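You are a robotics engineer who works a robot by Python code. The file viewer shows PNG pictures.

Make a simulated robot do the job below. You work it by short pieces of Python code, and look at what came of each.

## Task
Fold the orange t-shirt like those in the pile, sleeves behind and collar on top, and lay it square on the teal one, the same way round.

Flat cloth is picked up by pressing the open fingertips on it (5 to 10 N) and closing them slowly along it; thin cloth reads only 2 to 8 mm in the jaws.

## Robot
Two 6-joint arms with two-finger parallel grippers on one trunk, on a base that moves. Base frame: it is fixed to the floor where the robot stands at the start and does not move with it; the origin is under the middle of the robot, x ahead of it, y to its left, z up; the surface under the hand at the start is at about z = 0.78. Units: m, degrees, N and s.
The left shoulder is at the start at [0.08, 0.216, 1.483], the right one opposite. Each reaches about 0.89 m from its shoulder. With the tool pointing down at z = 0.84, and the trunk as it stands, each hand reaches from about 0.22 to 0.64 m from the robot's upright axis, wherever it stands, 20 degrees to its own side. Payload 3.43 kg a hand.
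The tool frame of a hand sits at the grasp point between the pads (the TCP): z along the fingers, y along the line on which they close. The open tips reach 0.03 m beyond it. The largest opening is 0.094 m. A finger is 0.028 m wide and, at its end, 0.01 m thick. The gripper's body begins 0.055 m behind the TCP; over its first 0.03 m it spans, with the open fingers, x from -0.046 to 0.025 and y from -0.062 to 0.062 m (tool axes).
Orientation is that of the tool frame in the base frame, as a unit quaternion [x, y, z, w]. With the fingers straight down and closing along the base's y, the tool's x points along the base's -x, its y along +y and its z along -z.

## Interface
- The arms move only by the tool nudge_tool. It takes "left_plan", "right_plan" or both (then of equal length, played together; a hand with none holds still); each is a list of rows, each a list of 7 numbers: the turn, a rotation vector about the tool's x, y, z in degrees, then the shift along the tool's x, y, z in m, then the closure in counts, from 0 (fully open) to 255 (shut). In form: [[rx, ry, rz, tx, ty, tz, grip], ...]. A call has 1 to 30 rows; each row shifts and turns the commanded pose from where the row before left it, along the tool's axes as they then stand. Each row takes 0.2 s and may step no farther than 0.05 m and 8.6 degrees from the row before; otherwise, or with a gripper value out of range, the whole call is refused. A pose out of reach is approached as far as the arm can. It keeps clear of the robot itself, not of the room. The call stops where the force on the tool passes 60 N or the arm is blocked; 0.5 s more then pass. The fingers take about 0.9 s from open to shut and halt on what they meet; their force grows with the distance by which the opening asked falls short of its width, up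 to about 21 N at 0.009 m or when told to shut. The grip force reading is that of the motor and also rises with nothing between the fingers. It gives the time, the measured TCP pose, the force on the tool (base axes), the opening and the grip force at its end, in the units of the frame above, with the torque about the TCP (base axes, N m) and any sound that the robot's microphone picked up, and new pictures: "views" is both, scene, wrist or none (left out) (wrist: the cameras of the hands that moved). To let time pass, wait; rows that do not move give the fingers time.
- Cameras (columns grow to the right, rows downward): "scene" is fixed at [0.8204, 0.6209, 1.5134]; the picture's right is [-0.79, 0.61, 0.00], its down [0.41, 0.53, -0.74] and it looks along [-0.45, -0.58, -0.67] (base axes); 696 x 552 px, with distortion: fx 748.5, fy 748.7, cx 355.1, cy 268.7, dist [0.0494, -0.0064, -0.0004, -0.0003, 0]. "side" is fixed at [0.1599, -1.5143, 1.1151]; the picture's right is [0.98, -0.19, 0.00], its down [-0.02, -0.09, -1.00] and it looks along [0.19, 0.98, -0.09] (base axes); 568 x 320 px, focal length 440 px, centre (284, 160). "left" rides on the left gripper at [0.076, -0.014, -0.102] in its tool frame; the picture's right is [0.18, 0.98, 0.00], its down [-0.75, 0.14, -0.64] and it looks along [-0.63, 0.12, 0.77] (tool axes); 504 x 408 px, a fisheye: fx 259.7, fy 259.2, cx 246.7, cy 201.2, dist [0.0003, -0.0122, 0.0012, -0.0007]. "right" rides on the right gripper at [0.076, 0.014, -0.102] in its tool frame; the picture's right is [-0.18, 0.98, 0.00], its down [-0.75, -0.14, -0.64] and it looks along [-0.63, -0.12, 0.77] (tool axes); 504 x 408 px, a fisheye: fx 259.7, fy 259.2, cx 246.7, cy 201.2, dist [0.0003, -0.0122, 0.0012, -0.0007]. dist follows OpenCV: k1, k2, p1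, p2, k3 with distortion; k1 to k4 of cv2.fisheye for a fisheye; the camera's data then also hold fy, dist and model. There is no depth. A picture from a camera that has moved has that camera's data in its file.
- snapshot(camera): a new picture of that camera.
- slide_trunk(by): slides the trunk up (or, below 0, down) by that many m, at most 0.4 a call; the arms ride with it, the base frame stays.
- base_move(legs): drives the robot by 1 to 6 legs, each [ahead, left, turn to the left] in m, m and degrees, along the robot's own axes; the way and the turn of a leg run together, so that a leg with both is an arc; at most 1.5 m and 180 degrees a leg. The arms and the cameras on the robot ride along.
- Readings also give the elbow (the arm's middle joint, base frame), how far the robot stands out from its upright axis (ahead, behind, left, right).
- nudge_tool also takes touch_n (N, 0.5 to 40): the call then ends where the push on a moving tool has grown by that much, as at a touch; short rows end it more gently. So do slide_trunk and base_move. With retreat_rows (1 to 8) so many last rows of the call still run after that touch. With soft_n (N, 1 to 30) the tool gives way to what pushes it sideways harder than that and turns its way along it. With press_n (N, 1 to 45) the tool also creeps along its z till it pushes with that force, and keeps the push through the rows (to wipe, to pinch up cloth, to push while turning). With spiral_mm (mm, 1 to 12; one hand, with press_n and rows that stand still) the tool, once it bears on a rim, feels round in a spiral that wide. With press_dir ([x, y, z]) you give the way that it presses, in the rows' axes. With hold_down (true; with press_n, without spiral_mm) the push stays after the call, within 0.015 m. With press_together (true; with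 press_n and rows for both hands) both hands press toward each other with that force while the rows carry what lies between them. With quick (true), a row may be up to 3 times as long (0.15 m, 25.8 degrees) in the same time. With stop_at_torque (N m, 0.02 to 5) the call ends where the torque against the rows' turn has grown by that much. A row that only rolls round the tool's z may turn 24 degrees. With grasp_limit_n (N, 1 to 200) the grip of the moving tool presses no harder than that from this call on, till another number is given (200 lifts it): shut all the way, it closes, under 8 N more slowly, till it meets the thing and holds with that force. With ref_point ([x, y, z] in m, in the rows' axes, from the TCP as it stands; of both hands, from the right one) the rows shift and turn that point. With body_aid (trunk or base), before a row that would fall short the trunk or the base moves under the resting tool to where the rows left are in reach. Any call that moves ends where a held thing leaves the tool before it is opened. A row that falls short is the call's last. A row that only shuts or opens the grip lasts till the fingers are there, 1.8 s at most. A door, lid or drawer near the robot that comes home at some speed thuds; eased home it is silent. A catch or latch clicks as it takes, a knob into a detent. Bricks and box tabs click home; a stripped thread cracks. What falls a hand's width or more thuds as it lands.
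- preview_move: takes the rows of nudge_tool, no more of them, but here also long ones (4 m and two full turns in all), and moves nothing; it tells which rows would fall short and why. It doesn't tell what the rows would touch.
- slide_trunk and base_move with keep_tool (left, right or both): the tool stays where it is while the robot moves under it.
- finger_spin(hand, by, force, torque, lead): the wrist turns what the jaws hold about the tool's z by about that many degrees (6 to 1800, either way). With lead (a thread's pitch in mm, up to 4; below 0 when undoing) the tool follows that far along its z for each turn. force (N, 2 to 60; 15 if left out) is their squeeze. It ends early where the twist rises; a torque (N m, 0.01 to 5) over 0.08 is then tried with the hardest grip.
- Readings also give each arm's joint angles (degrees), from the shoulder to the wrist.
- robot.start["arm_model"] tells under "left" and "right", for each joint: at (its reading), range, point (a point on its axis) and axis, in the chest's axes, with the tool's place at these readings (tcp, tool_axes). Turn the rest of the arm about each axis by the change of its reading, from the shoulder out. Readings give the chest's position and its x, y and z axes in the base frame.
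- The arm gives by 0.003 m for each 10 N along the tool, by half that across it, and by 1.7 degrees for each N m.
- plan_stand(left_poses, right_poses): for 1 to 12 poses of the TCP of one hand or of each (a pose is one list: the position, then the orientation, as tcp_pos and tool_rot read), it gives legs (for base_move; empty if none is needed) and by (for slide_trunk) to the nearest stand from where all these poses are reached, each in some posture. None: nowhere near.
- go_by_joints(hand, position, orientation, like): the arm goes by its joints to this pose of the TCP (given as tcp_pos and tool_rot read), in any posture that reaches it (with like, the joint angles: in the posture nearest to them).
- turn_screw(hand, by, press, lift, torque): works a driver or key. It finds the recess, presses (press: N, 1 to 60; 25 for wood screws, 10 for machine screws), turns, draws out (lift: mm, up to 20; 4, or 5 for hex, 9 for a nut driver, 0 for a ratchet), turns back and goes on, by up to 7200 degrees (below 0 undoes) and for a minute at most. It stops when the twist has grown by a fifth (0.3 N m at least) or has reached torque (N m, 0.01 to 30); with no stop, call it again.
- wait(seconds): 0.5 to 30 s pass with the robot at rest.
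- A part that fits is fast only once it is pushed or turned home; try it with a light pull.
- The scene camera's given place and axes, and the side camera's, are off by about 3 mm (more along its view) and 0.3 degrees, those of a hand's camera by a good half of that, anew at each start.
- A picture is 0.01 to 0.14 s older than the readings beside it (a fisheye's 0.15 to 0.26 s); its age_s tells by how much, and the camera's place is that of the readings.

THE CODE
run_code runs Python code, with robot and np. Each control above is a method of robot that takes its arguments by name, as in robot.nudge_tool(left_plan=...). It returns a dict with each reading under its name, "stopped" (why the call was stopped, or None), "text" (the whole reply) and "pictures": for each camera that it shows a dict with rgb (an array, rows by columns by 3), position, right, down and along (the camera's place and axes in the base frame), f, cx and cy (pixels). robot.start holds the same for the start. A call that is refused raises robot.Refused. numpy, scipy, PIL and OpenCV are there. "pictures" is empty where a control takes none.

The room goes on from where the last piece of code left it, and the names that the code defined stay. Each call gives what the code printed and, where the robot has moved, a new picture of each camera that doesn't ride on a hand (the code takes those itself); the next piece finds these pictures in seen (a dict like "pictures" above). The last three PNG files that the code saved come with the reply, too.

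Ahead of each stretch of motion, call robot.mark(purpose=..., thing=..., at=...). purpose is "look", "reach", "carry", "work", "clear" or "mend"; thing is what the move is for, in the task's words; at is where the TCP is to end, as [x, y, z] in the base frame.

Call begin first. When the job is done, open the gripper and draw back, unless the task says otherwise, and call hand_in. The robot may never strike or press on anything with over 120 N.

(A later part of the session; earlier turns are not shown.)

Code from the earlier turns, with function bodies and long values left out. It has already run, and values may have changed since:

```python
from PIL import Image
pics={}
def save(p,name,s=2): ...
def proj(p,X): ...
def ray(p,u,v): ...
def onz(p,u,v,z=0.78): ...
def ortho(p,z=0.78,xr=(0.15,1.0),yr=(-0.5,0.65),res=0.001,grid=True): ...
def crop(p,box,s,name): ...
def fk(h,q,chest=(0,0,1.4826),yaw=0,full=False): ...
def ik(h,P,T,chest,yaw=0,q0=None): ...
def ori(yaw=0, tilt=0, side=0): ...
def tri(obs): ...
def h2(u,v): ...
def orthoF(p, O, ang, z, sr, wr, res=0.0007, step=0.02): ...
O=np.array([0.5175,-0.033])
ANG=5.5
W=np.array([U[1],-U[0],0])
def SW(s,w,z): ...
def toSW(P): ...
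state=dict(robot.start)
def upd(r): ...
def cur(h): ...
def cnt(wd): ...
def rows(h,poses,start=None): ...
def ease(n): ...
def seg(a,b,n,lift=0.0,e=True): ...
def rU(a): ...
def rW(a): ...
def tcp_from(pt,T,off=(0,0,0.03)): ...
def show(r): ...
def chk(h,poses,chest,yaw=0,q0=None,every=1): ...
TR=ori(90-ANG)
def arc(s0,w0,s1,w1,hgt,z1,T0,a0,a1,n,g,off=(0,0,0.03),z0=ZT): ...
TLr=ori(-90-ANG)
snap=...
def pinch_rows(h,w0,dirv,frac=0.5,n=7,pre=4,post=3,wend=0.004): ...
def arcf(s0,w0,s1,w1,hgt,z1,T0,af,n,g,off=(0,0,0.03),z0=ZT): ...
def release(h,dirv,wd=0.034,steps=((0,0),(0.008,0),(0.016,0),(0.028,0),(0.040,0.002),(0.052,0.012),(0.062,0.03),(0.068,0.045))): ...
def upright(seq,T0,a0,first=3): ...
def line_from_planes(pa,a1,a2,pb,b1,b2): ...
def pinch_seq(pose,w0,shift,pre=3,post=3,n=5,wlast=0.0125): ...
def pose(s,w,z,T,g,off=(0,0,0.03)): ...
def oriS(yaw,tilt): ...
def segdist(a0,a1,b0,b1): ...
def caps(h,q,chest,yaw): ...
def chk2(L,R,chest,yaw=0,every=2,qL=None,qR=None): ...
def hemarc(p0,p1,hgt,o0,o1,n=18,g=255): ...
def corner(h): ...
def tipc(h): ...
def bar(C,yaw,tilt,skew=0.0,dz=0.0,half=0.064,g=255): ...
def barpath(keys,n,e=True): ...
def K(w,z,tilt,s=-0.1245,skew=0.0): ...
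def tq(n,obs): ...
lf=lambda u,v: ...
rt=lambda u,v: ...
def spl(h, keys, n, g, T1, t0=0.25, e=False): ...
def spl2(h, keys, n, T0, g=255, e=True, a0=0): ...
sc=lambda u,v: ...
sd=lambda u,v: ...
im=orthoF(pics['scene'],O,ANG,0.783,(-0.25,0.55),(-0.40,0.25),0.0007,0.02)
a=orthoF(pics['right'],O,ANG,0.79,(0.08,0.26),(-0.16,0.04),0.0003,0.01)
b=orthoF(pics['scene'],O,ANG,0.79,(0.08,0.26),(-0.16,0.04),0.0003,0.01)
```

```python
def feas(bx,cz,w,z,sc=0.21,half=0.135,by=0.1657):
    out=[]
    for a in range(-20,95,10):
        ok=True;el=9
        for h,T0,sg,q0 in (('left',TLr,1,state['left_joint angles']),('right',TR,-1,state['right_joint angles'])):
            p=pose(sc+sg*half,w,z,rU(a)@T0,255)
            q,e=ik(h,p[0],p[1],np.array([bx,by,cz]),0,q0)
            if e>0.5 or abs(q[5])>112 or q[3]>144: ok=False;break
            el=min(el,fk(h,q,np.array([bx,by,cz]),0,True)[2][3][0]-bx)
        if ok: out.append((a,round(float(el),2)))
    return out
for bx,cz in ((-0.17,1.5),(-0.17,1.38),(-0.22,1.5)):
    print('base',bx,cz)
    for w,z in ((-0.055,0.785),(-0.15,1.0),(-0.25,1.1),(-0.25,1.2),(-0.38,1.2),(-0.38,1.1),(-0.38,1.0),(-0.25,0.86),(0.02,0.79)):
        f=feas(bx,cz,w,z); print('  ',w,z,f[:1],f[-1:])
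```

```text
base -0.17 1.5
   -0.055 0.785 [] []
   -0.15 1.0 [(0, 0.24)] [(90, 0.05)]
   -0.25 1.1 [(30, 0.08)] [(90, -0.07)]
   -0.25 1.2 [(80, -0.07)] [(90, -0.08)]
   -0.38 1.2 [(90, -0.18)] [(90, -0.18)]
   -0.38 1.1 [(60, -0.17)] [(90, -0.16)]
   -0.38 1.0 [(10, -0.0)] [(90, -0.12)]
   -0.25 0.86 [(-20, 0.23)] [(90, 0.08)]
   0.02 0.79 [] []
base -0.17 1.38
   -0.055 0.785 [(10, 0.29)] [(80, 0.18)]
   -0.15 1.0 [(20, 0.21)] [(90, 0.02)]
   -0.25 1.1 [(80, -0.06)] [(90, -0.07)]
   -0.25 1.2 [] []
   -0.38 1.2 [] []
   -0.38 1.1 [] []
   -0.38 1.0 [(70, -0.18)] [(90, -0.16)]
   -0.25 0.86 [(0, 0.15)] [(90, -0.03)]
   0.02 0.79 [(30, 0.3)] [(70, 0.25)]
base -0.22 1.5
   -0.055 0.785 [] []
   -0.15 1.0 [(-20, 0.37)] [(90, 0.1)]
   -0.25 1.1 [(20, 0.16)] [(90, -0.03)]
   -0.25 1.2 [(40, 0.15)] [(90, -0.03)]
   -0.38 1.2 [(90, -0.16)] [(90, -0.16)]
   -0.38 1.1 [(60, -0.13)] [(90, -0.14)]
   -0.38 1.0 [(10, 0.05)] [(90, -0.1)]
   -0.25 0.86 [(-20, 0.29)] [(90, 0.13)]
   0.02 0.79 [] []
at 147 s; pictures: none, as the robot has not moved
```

```python
wl,wr=0.040,0.037
robot.mark(purpose='mend',thing='orange t-shirt (its two shoulders)',at=[float(x) for x in SW(0.345,-0.04,0.82)])
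L=spl(  'left',[(0.375,-0.06,0.865),(0.347,-0.041,0.825),(0.345,-0.040,0.792)],8,cnt(wl),TLr,t0=0.0,e=True)
R=spl( 'right',[(0.132,-0.07,0.865),(0.142,-0.039,0.825),(0.143,-0.0375,0.789)],8,cnt(wr),TR,t0=0.0,e=True)
lp,rp=rows('left',L),rows('right',R)
pv=robot.preview_move(left_plan=lp,right_plan=rp);print(pv['text'][:200])
chk2(L,R,state['chest position'],0,3,state['left_joint angles'],state['right_joint angles'])
if pv['text'].startswith('every'):
    r=robot.nudge_tool(left_plan=lp,right_plan=rp,views='wrist');show(r)
    pics.update(r['pictures'])
    Image.fromarray(np.hstack([pics['left']['rgb'],pics['right']['rgb']])).resize((1512,612),Image.LANCZOS).save('hands.png')
```

```text
every row is in reach
0 L [  2   4 111   2 -99 -97] 0 R [ -27    0  114   -9 -101  -61] 0 gap 0.188 fore fore
3 L [ -7  13  92   0 -96 -89] 0 R [-22  14  91  -4 -97 -64] 0 gap 0.112 box box
6 L [ -8  19  76   0 -93 -87] 0 R [-20  20  73  -1 -92 -65] 0 gap 0.096 box box
7 L [ -8  20  73   0 -93 -87] 0 R [-20  21  70   0 -92 -65] 0 gap 0.096 box box
stopped: None t 149.5 chest [-0.0415, 0.1658, 1.3767]
left tcp [0.511  0.314  0.8224] tipSW [ 0.3447 -0.0396  0.7924] F [-1.2, 0.7, -1.3] w 0.0405 gf 0.0 q [-7.6, 19.4, 0.0, 73.7, 0.1, -92.8, -87.3]
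right tcp [0.4938 0.1133 0.8194] tipSW [ 0.1433 -0.0376  0.7894] F [0.2, -0.1, 0.0] w 0.0367 gf 0.0 q [-20.2, 21.5, 0.0, 70.0, -0.1, -91.6, -64.8]
at 150 s; pictures: scene, side, hands.png
```

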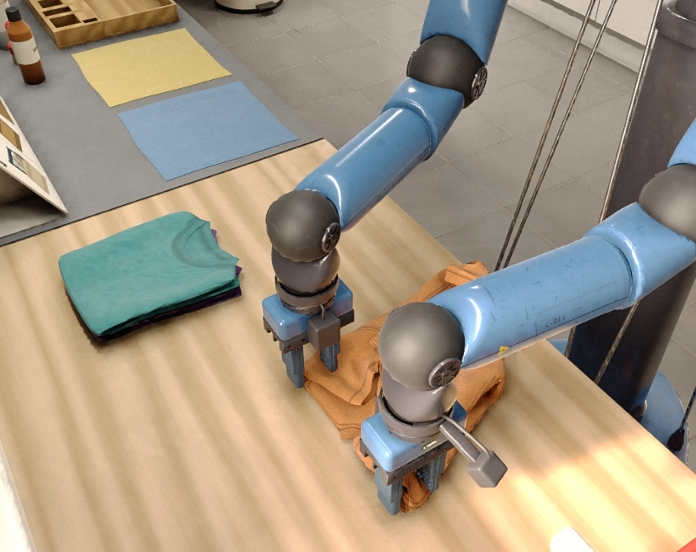

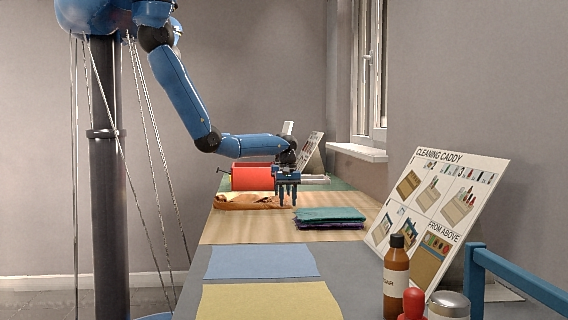

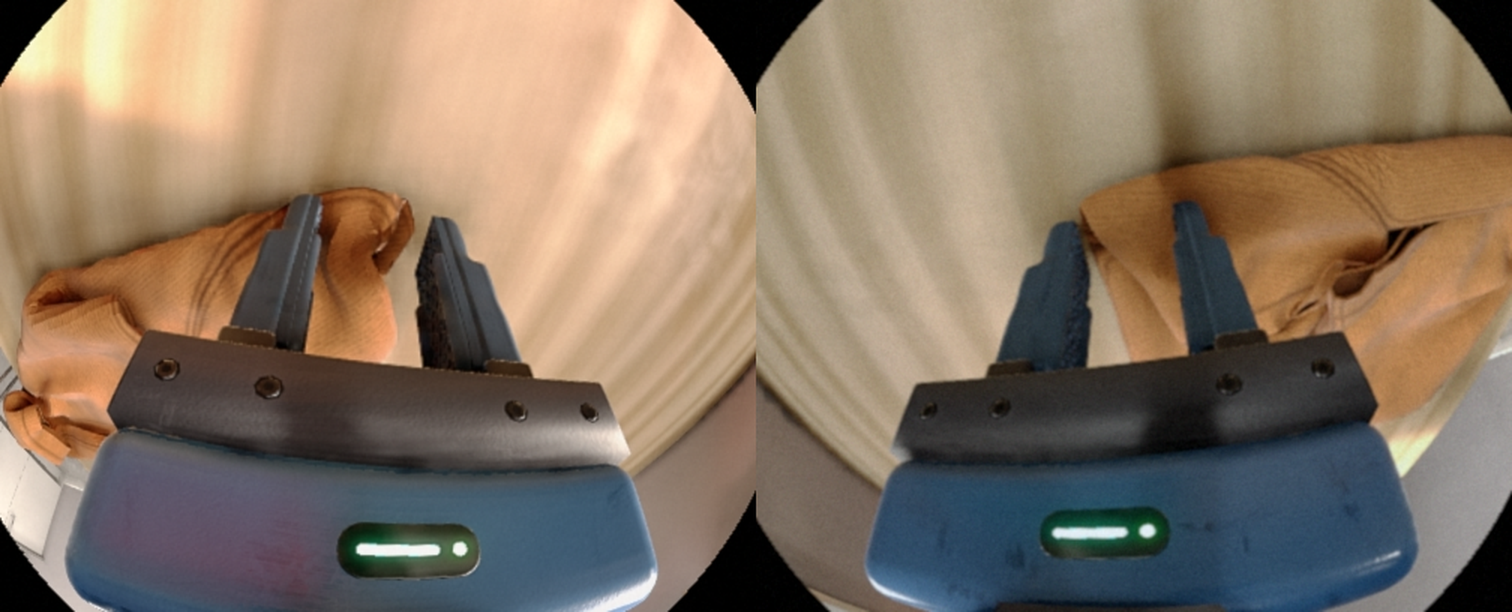

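```python
L=pinch_seq(pose(0.345,-0.040,0.786,TLr,0),wl,-W*(wl/2-0.005),pre=4,post=3,n=5)
R=pinch_seq(pose(0.143,-0.0375,0.786,TR,0),wr,-W*(wr/2-0.004),pre=4,post=3,n=5)
r=robot.nudge_tool(left_plan=rows('left',L),right_plan=rows('right',R),press_n=6.5,views='wrist');show(r)
pics.update(r['pictures'])
def hands(name='hands.png',s=1.5): Image.fromarray(np.hstack([pics['left']['rgb'],pics['right']['rgb']])).resize((int(1008*s),int(408*s)),Image.LANCZOS).save(name)
hands()
```

```text
stopped: None t 152.3 chest [-0.0423, 0.1655, 1.3767]
left tcp [0.4968 0.3156 0.8151] tipSW [ 0.3451 -0.0539  0.7851] F [3.0, -0.6, 6.0] w 0.0064 gf 8.5 q [-7.7, 17.1, 0.0, 75.7, -0.1, -92.6, -87.3]
right tcp [0.48   0.1145 0.814 ] tipSW [ 0.1435 -0.0513  0.784 ] F [3.2, 1.2, 6.3] w 0.0053 gf 4.9 q [-20.7, 19.1, 0.0, 72.6, 0.3, -91.3, -64.2]
at 153 s; pictures: scene, side, hands.png
```

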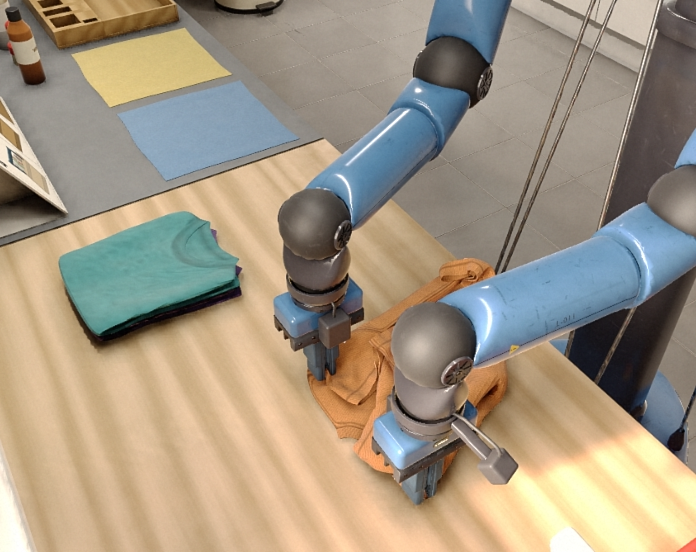

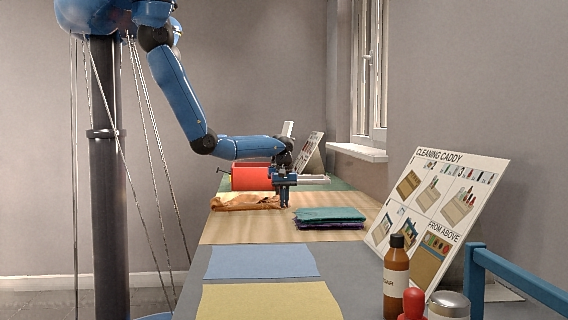

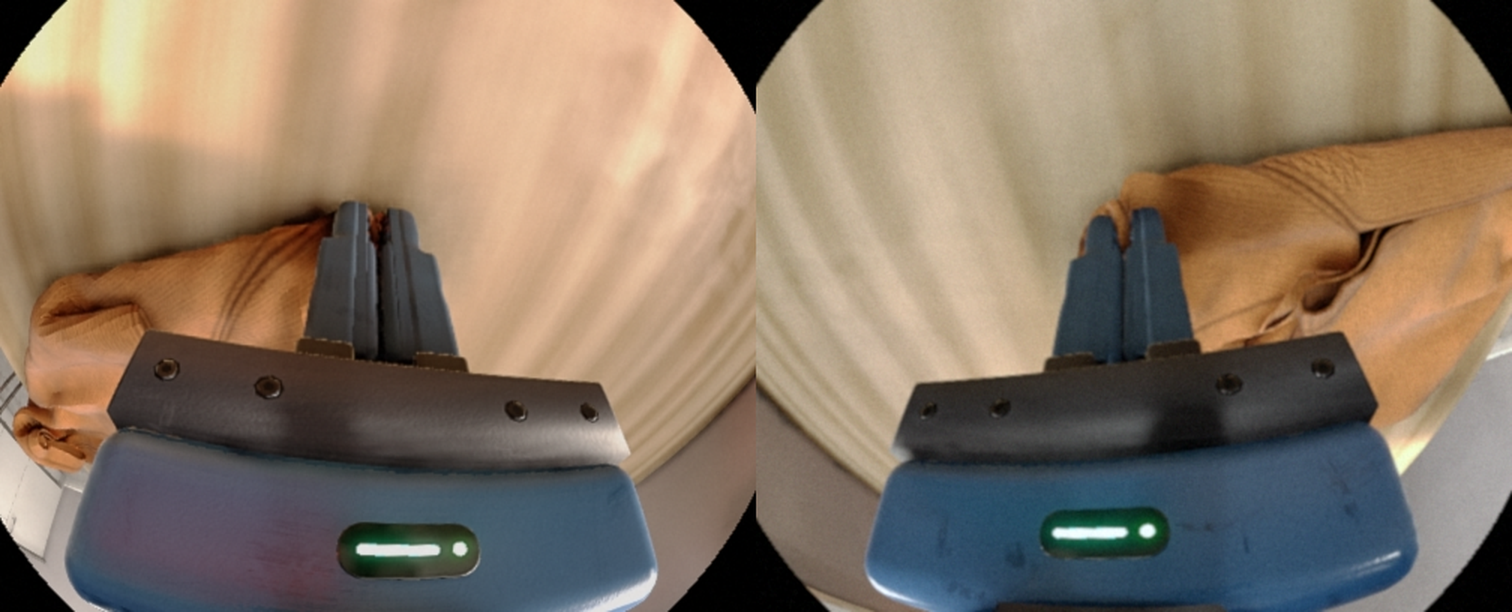

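```python
n=13
L=spl2('left',[(0.348,-0.058,0.87,3),(0.352,-0.062,0.96,16),(0.355,-0.065,1.04,34)],n,TLr)
R=spl2('right',[(0.132,-0.057,0.87,3),(0.105,-0.062,0.96,16),(0.085,-0.065,1.04,34)],n,TR)
lp,rp=rows('left',L),rows('right',R)
pv=robot.preview_move(left_plan=lp,right_plan=rp);print(pv['text'][:300])
chk2(L,R,state['chest position'],0,3,state['left_joint angles'],state['right_joint angles'])
if pv['text'].startswith('every'):
    robot.mark(purpose='mend',thing='orange t-shirt (lift by the shoulders to shake it out)',at=[float(x) for x in L[-1][0]])
    r=robot.nudge_tool(left_plan=lp,right_plan=rp,views='wrist');show(r)
    pics.update(r['pictures']);hands()
    snap('scene');save(pics['scene'],'scene.png',1.6)
```

```text
every row is in reach
0 L [ -8  17  77   0 -95 -87] 0 R [-20  19  75   0 -94 -64] 0 gap 0.097 box box
3 L [  -8   16   89    0 -103  -88] 0 R [ -20   17   88   -1 -103  -65] 0 gap 0.106 box box
6 L [  -8   14  106    0 -110  -88] 0 R [ -20   13  107   -5 -111  -67] 0 gap 0.130 box box
9 L [  -8   10  122   -1 -109  -88] 0 R [ -21   10  123  -11 -111  -70] 0 gap 0.153 box box
12 L [  -7    7  131   -1 -104  -89] 0 R [ -22    7  132  -16 -107  -71] 0 gap 0.164 box box
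stopped: None t 156.0 chest [-0.0416, 0.1657, 1.3767]
left tcp [0.4704 0.3277 1.0613] tipSW [ 0.3545 -0.0649  1.0363] F [-2.7, -2.6, -2.0] w 0.0053 gf 21.2 q [-7.1, 6.9, 0.0, 131.0, -1.0, -104.4, -88.8]
right tcp [0.4441 0.0607 1.0619] tipSW [ 0.0862 -0.0654  1.037 ] F [1.9, 2.1, -3.7] w 0.0042 gf 2.2 q [-23.0, 6.6, 0.0, 131.4, -15.9, -107.0, -70.8]
at 157 s; pictures: scene, side, hands.png, scene.png
```

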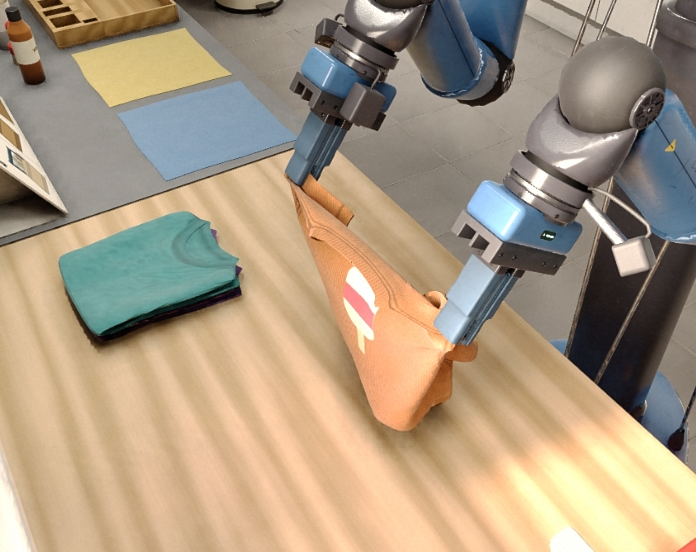

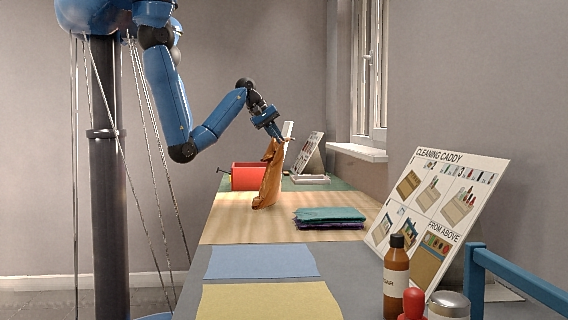

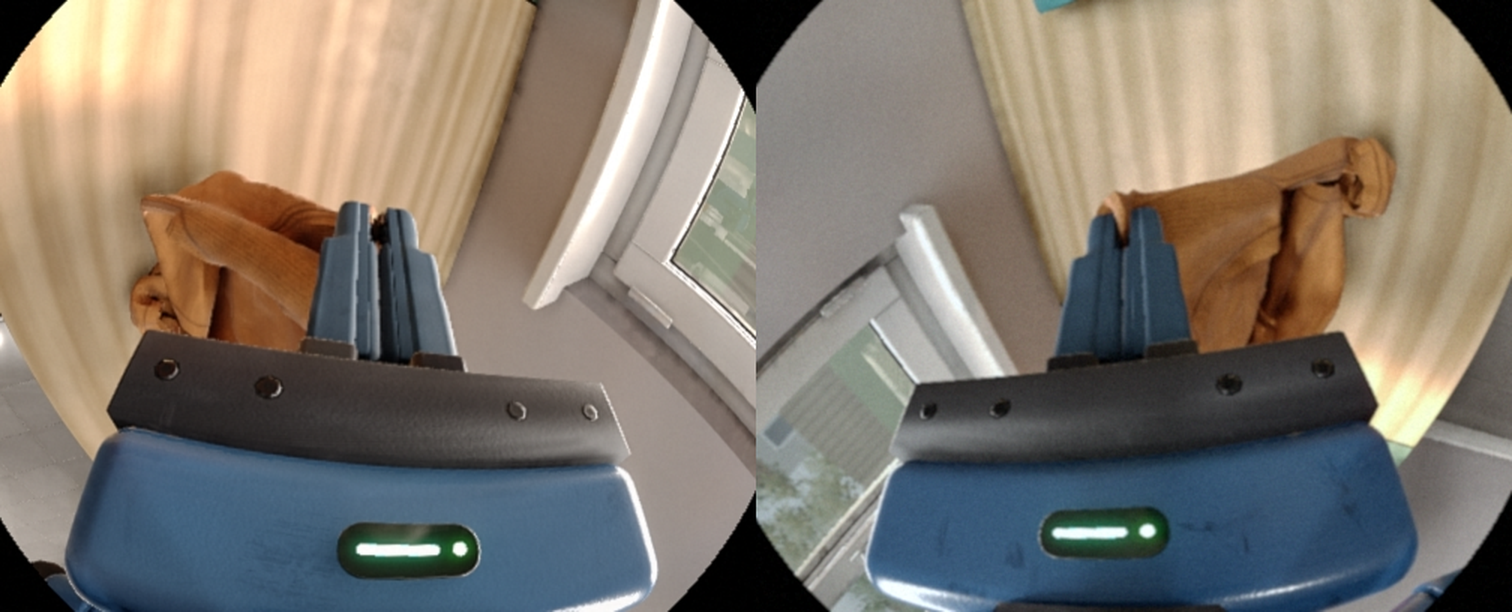

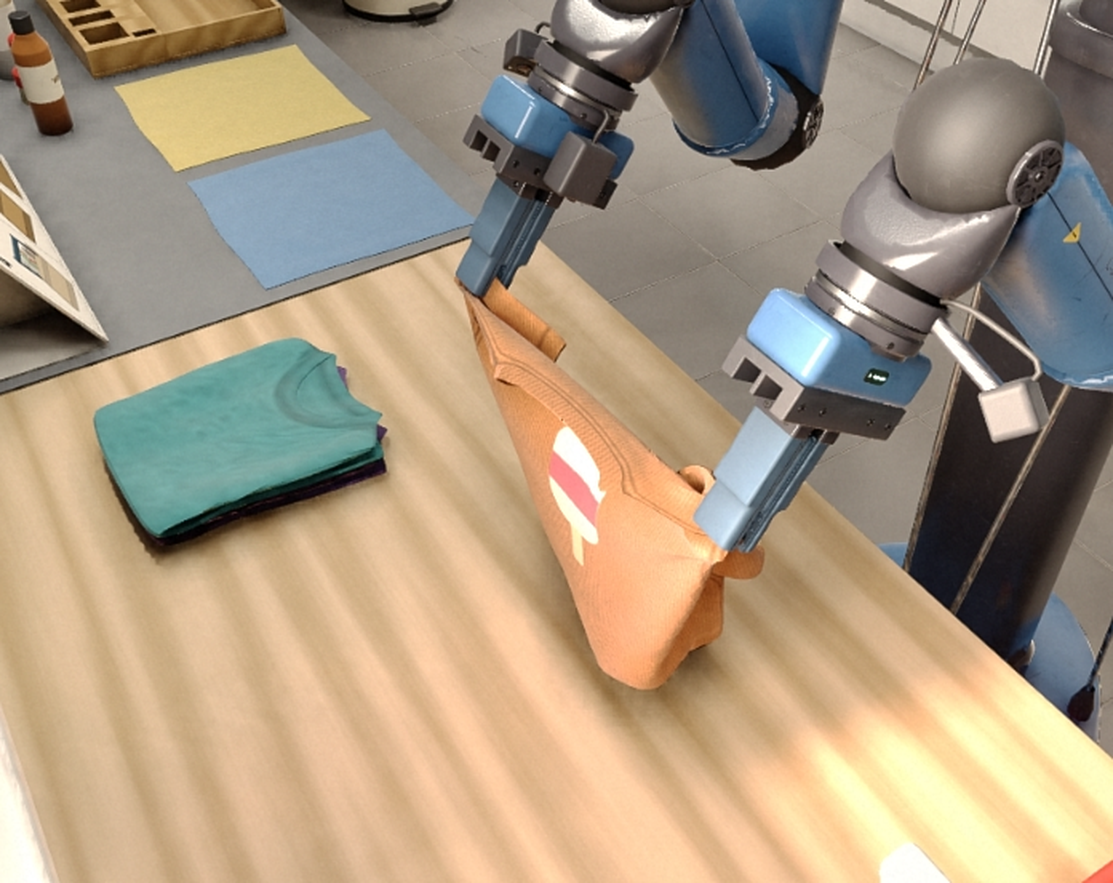

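```python
snap('side','scene')
crop(pics['side'],(220,90,340,230),8,'a.png')
crop(pics['scene'],(270,150,500,450),4,'b.png')
print(r['text'][:1500])
```

```text
clock: 156.0
left_tcp_pos: [0.4704, 0.3277, 1.0613]
left_tool_rot: [0.71, 0.642, 0.194, 0.214]
left_contact_force: [-2.7, -2.6, -2.0]
left_moment: [0.12, -0.3, -0.1]
left_gripper_width: 0.0053
left_grasp_force: 21.2
left_joint angles: [-7.1, 6.9, 0.0, 131.0, -1.0, -104.4, -88.8]
left_elbow: [0.119, 0.37, 1.021]
right_tcp_pos: [0.4441, 0.0607, 1.0619]
right_tool_rot: [-0.644, 0.708, -0.215, 0.195]
right_contact_force: [1.9, 2.1, -3.7]
right_moment: [-0.03, 0.06, -0.02]
right_gripper_width: 0.0042
right_grasp_force: 2.2
right_joint angles: [-23.0, 6.6, 0.0, 131.4, -15.9, -107.0, -70.8]
right_elbow: [0.109, -0.02, 1.021]
left joints allow a turn about the tool's z of: [80.0, -260.0]
right joints allow a turn about the tool's z of: [240.0, -100.0]
trunk travel left (down, up): [-0.708, 0.132]
robot x, y, heading: [-0.0445, 0.1664, -0.2]
stands out: [0.54, 0.36, 0.34, 0.34]
chest position: [-0.0416, 0.1657, 1.3767]
chest axes: [[1.0, -0.0074, 0.0], [0.0074, 1.0, 0.0], [0.0, 0.0, 1.0]]
at 157 s; pictures: a.png, b.png
```

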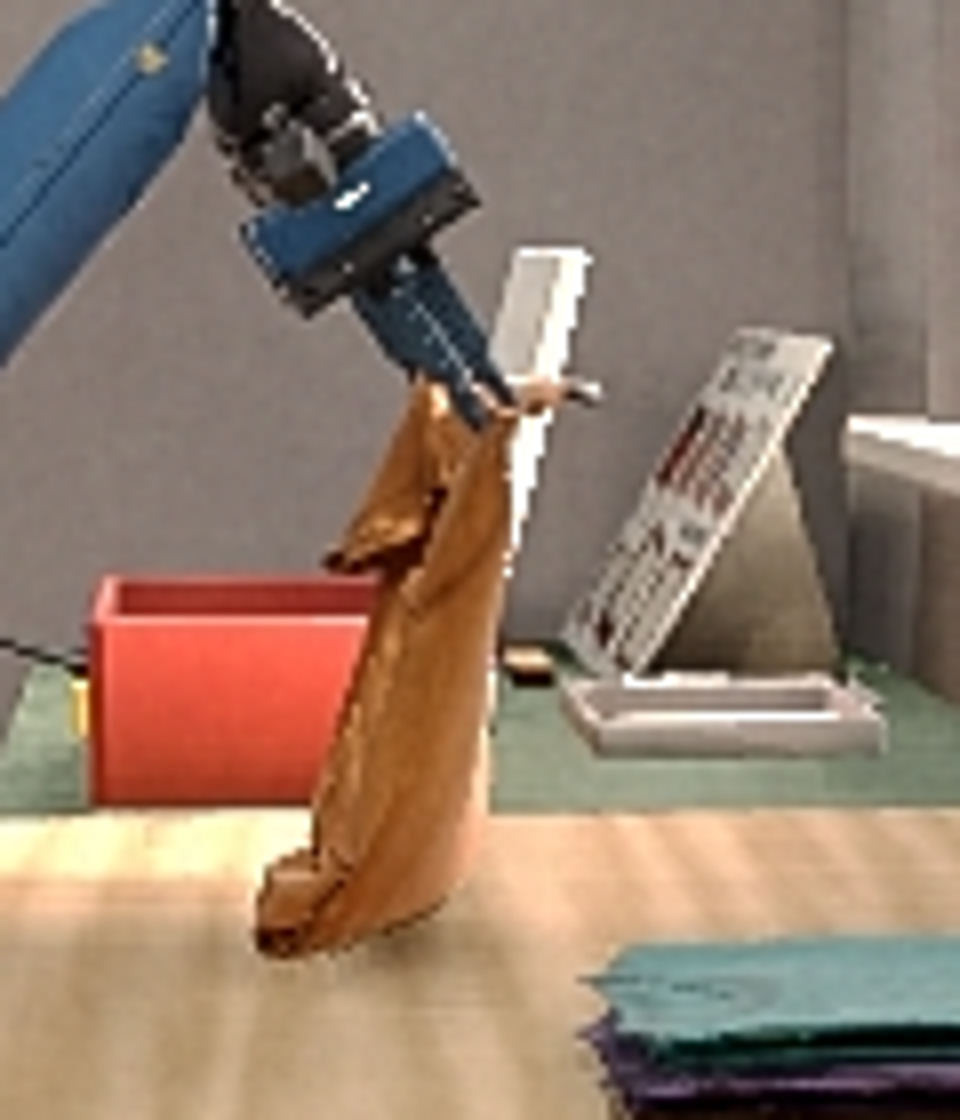

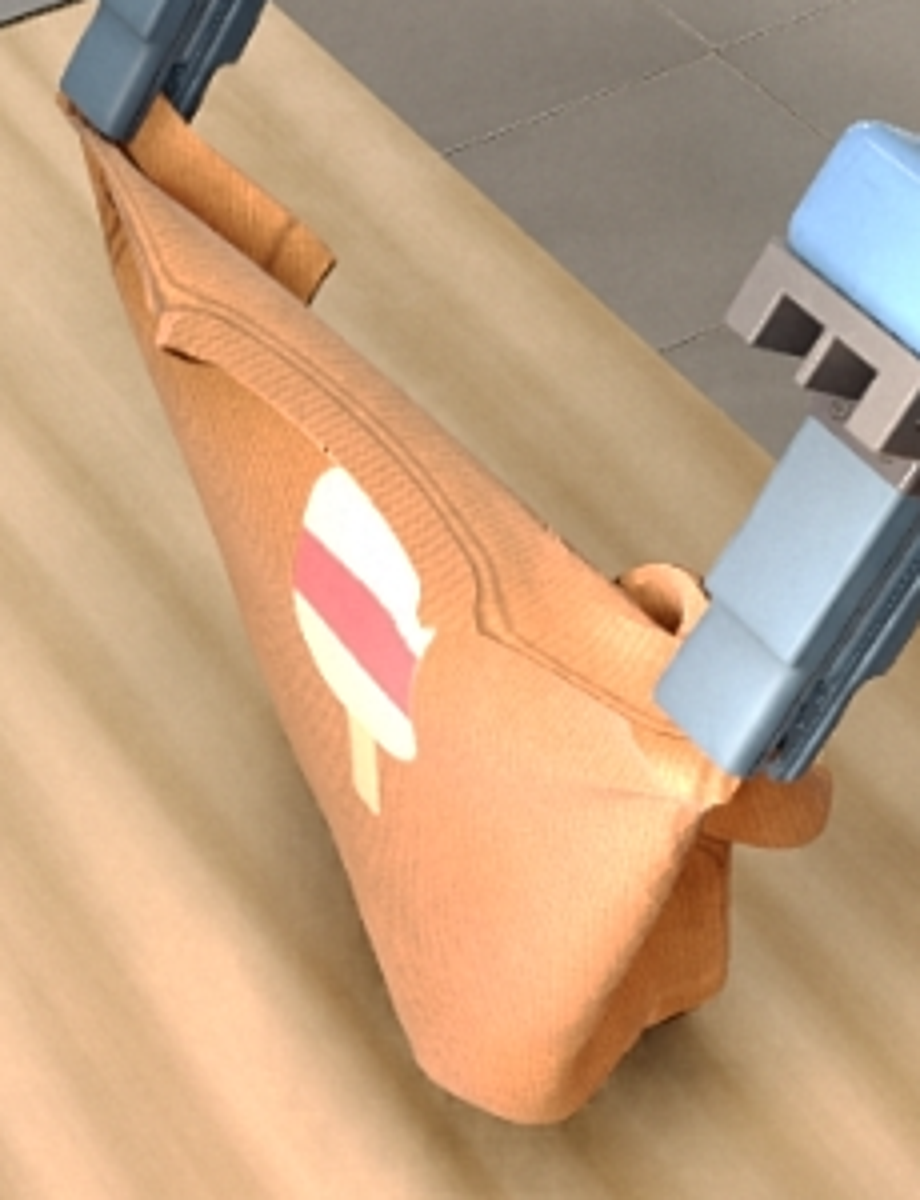

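```python
r=robot.slide_trunk(by=0.128);show(r)
snap('side','scene','left','right')
crop(pics['side'],(220,60,340,230),6,'a.png')
save(pics['scene'],'b.png',1.6);hands()
```

```text
stopped: None t 159.1 chest [-0.0417, 0.1656, 1.5039]
left tcp [0.4705 0.3284 1.1889] tipSW [ 0.3551 -0.0649  1.1639] F [-2.7, -5.4, -1.6] w 0.0053 gf 20.9 q [-6.9, 7.0, 0.0, 131.0, -1.0, -104.5, -88.9]
right tcp [0.4443 0.0605 1.1891] tipSW [ 0.0861 -0.0652  1.1642] F [1.1, 2.8, -3.1] w 0.0042 gf 2.8 q [-22.9, 6.7, 0.0, 131.4, -15.8, -107.0, -70.9]
at 161 s; pictures: scene, side, a.png, b.png, hands.png
```

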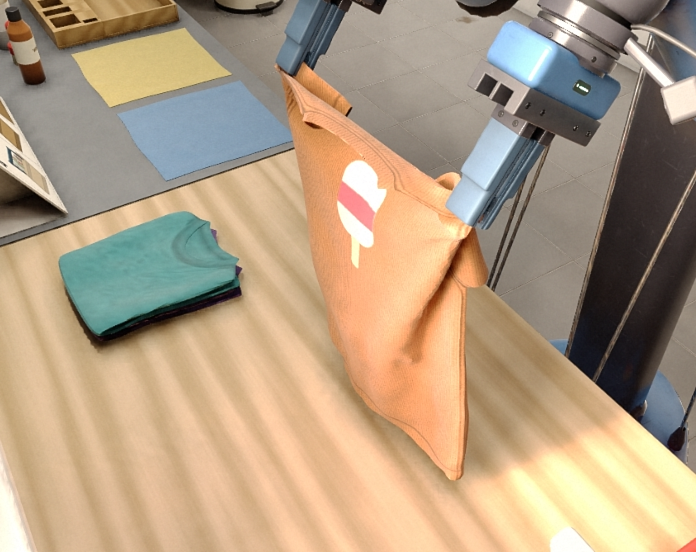

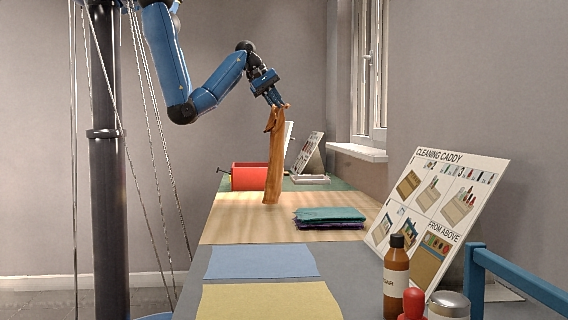

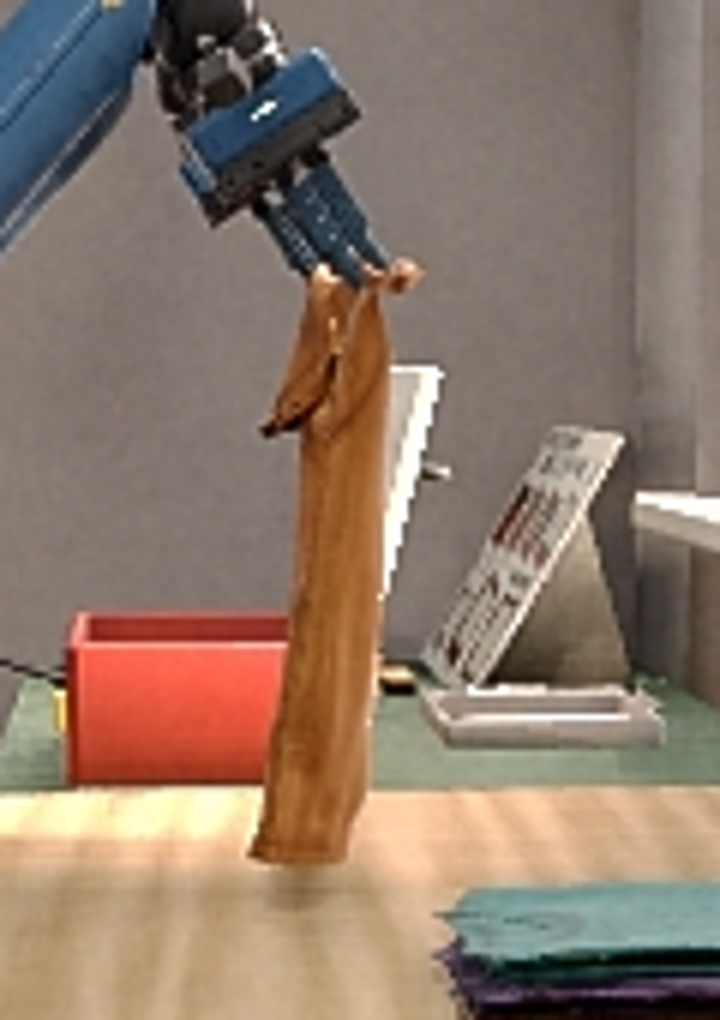

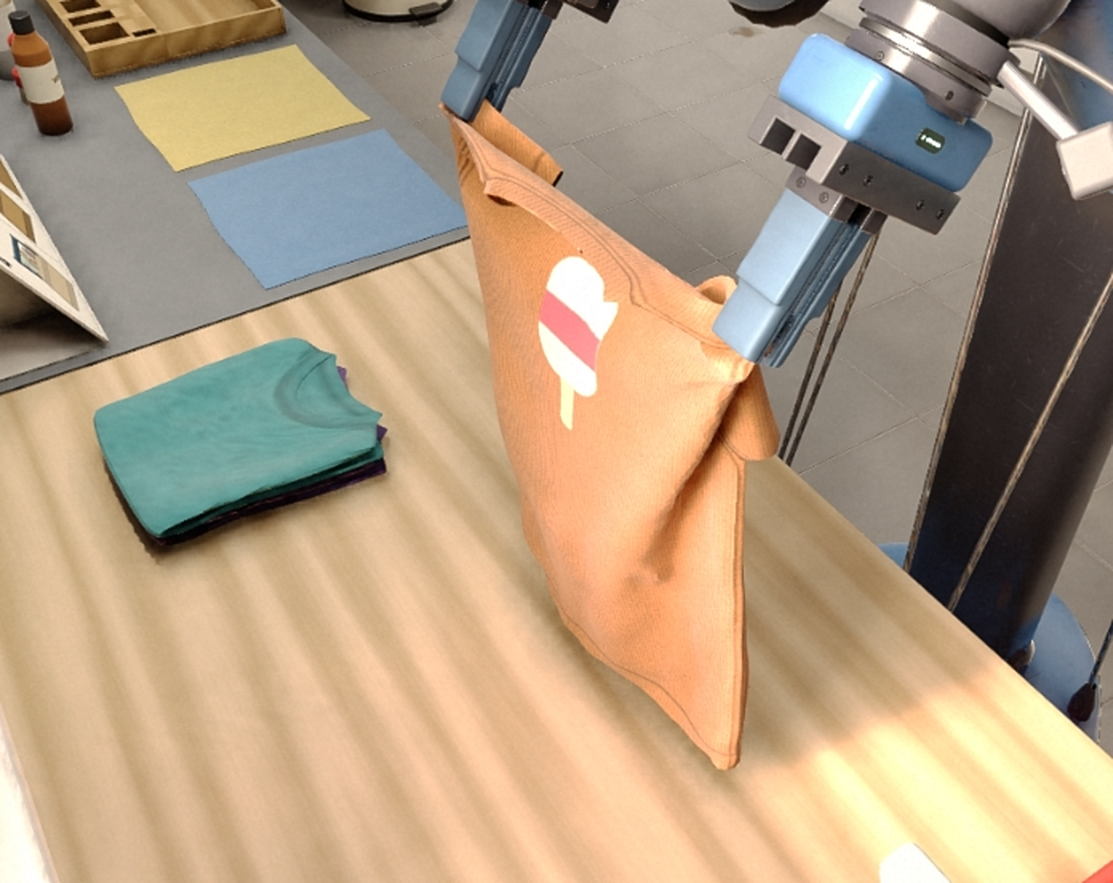

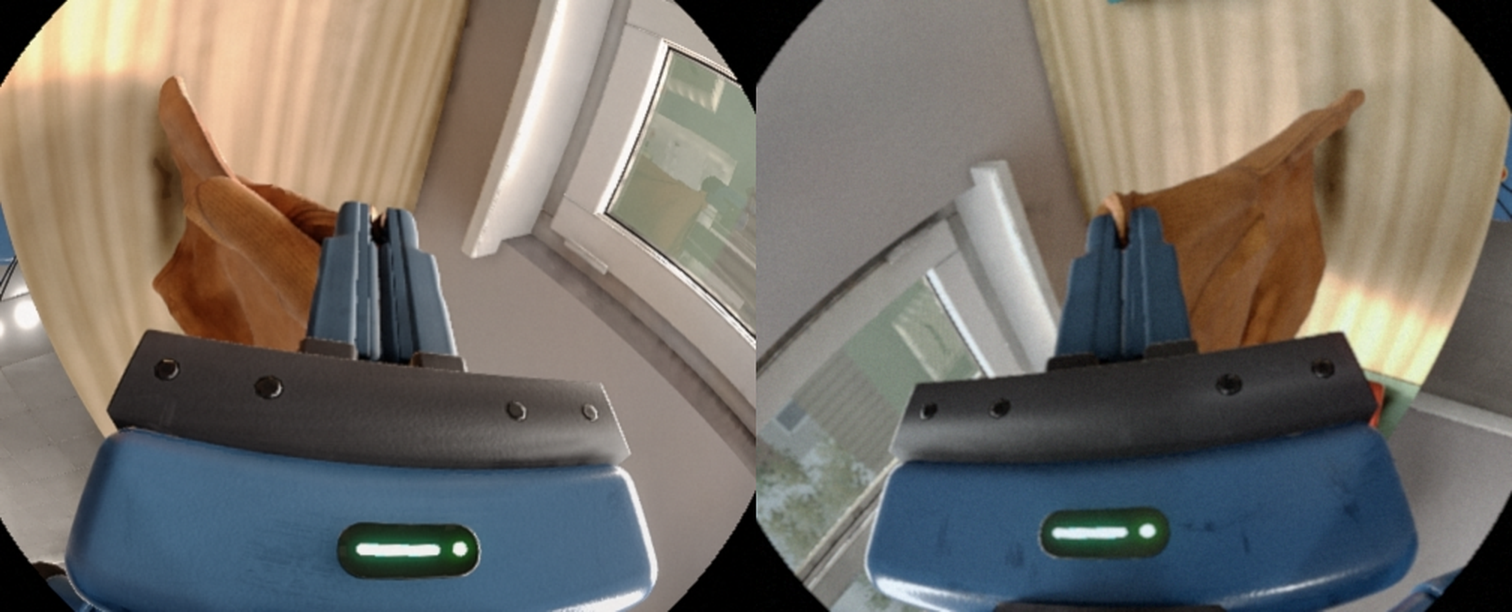

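```python
sc=pics['scene'];lf=pics['left'];rt=pics['right'];sd=pics['side']
tq('hemL',[(sc,(456,479)),(lf,(174/1.5,79/1.5))])
tq('hemR',[(sd,(220+251/6,60+857/6)),(rt,((1360-756)/1.5,93/1.5))])
def onw(p,u,v,w):
    d=ray(p,u,v);P=np.array(p['position']);t=(w-toSW(P)[1])/(d@W);return toSW(P+t*d).round(3)
print('lolly top',onw(sc,574/1.6,257/1.6,-0.068),'stick',onw(sc,568/1.6,428/1.6,-0.07))
print('collar tips',onw(sc,487/1.6,188/1.6,-0.03),onw(sc,612/1.6,292/1.6,-0.03))
print('armpit L',onw(sc,745/1.6,460/1.6,-0.09))
crop(sc,(260,40,500,300),4,'a.png')
```

```text
hemL [ 0.363 -0.091  0.803] [[0.4, 0.3], [0.1, 0.2]]
hemR [ 0.089 -0.138  0.814] [[1.1, -0.1], [2.3, 0.4]]
lolly top [ 0.202 -0.068  1.128] stick [ 0.192 -0.07   0.989]
collar tips [ 0.173 -0.03   1.17 ] [ 0.295 -0.03   1.175]
armpit L [ 0.338 -0.09   1.068]
at 161 s; pictures: a.png
```

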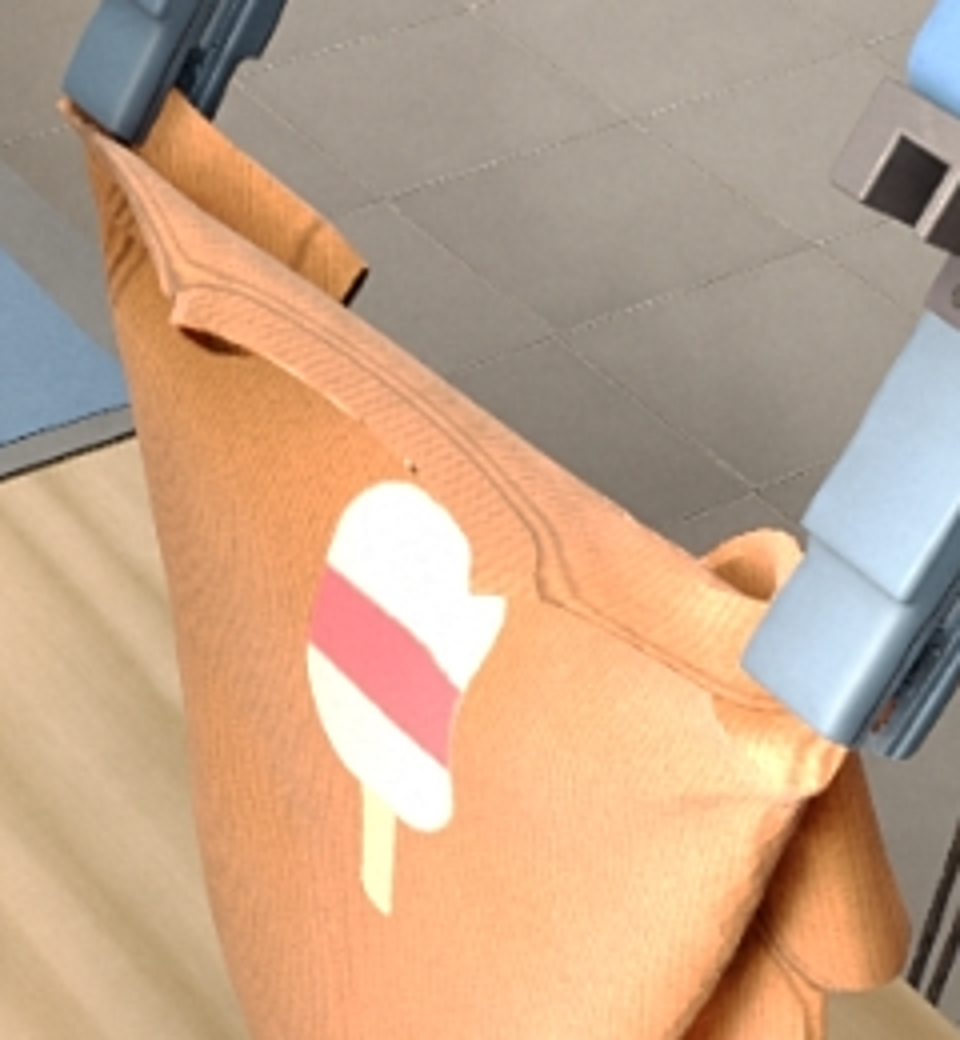

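```python
robot.mark(purpose='mend',thing='orange t-shirt (lay it out flat again, face down)',at=[float(x) for x in SW(0.335,-0.37,0.98)])
r=robot.base_move(legs=[[-0.305,0.009,0]]);show(r);print(r['robot x, y, heading'])
snap('side');crop(pics['side'],(120,60,300,260),5,'a.png')
ok=float(state['right_gripper_width'])>0.003 and tipc('left')[1]<-0.355
if ok:
    r=robot.slide_trunk(by=-0.21);show(r)
    snap('side','scene','left','right');crop(pics['side'],(120,110,300,310),5,'b.png');hands()
```

```text
stopped: None t 163.3 chest [-0.3511, 0.177, 1.5039]
left tcp [0.1609 0.342  1.1901] tipSW [ 0.3391 -0.3743  1.1651] F [-1.3, -5.4, -1.8] w 0.0053 gf 20.8 q [-6.9, 7.0, 0.0, 131.1, -1.0, -104.6, -88.9]
right tcp [0.1358 0.0745 1.1908] tipSW [ 0.0704 -0.3735  1.1659] F [2.6, 3.1, -2.5] w 0.0042 gf 3.0 q [-23.1, 6.8, 0.0, 131.4, -16.1, -107.1, -71.0]
[-0.347, 0.1786, -0.3]
stopped: None t 167.8 chest [-0.3487, 0.1768, 1.2938]
left tcp [0.1628 0.3413 0.9799] tipSW [ 0.3386 -0.3724  0.9549] F [-1.5, -1.9, -0.9] w 0.0053 gf 20.9 q [-7.0, 7.1, 0.0, 131.1, -1.0, -104.7, -88.8]
right tcp [0.1378 0.0742 0.9811] tipSW [ 0.0703 -0.3715  0.9562] F [1.5, 1.4, -3.1] w 0.0042 gf 2.6 q [-23.1, 6.9, 0.0, 131.5, -16.1, -107.3, -71.1]
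at 169 s; pictures: scene, side, a.png, b.png, hands.png
```

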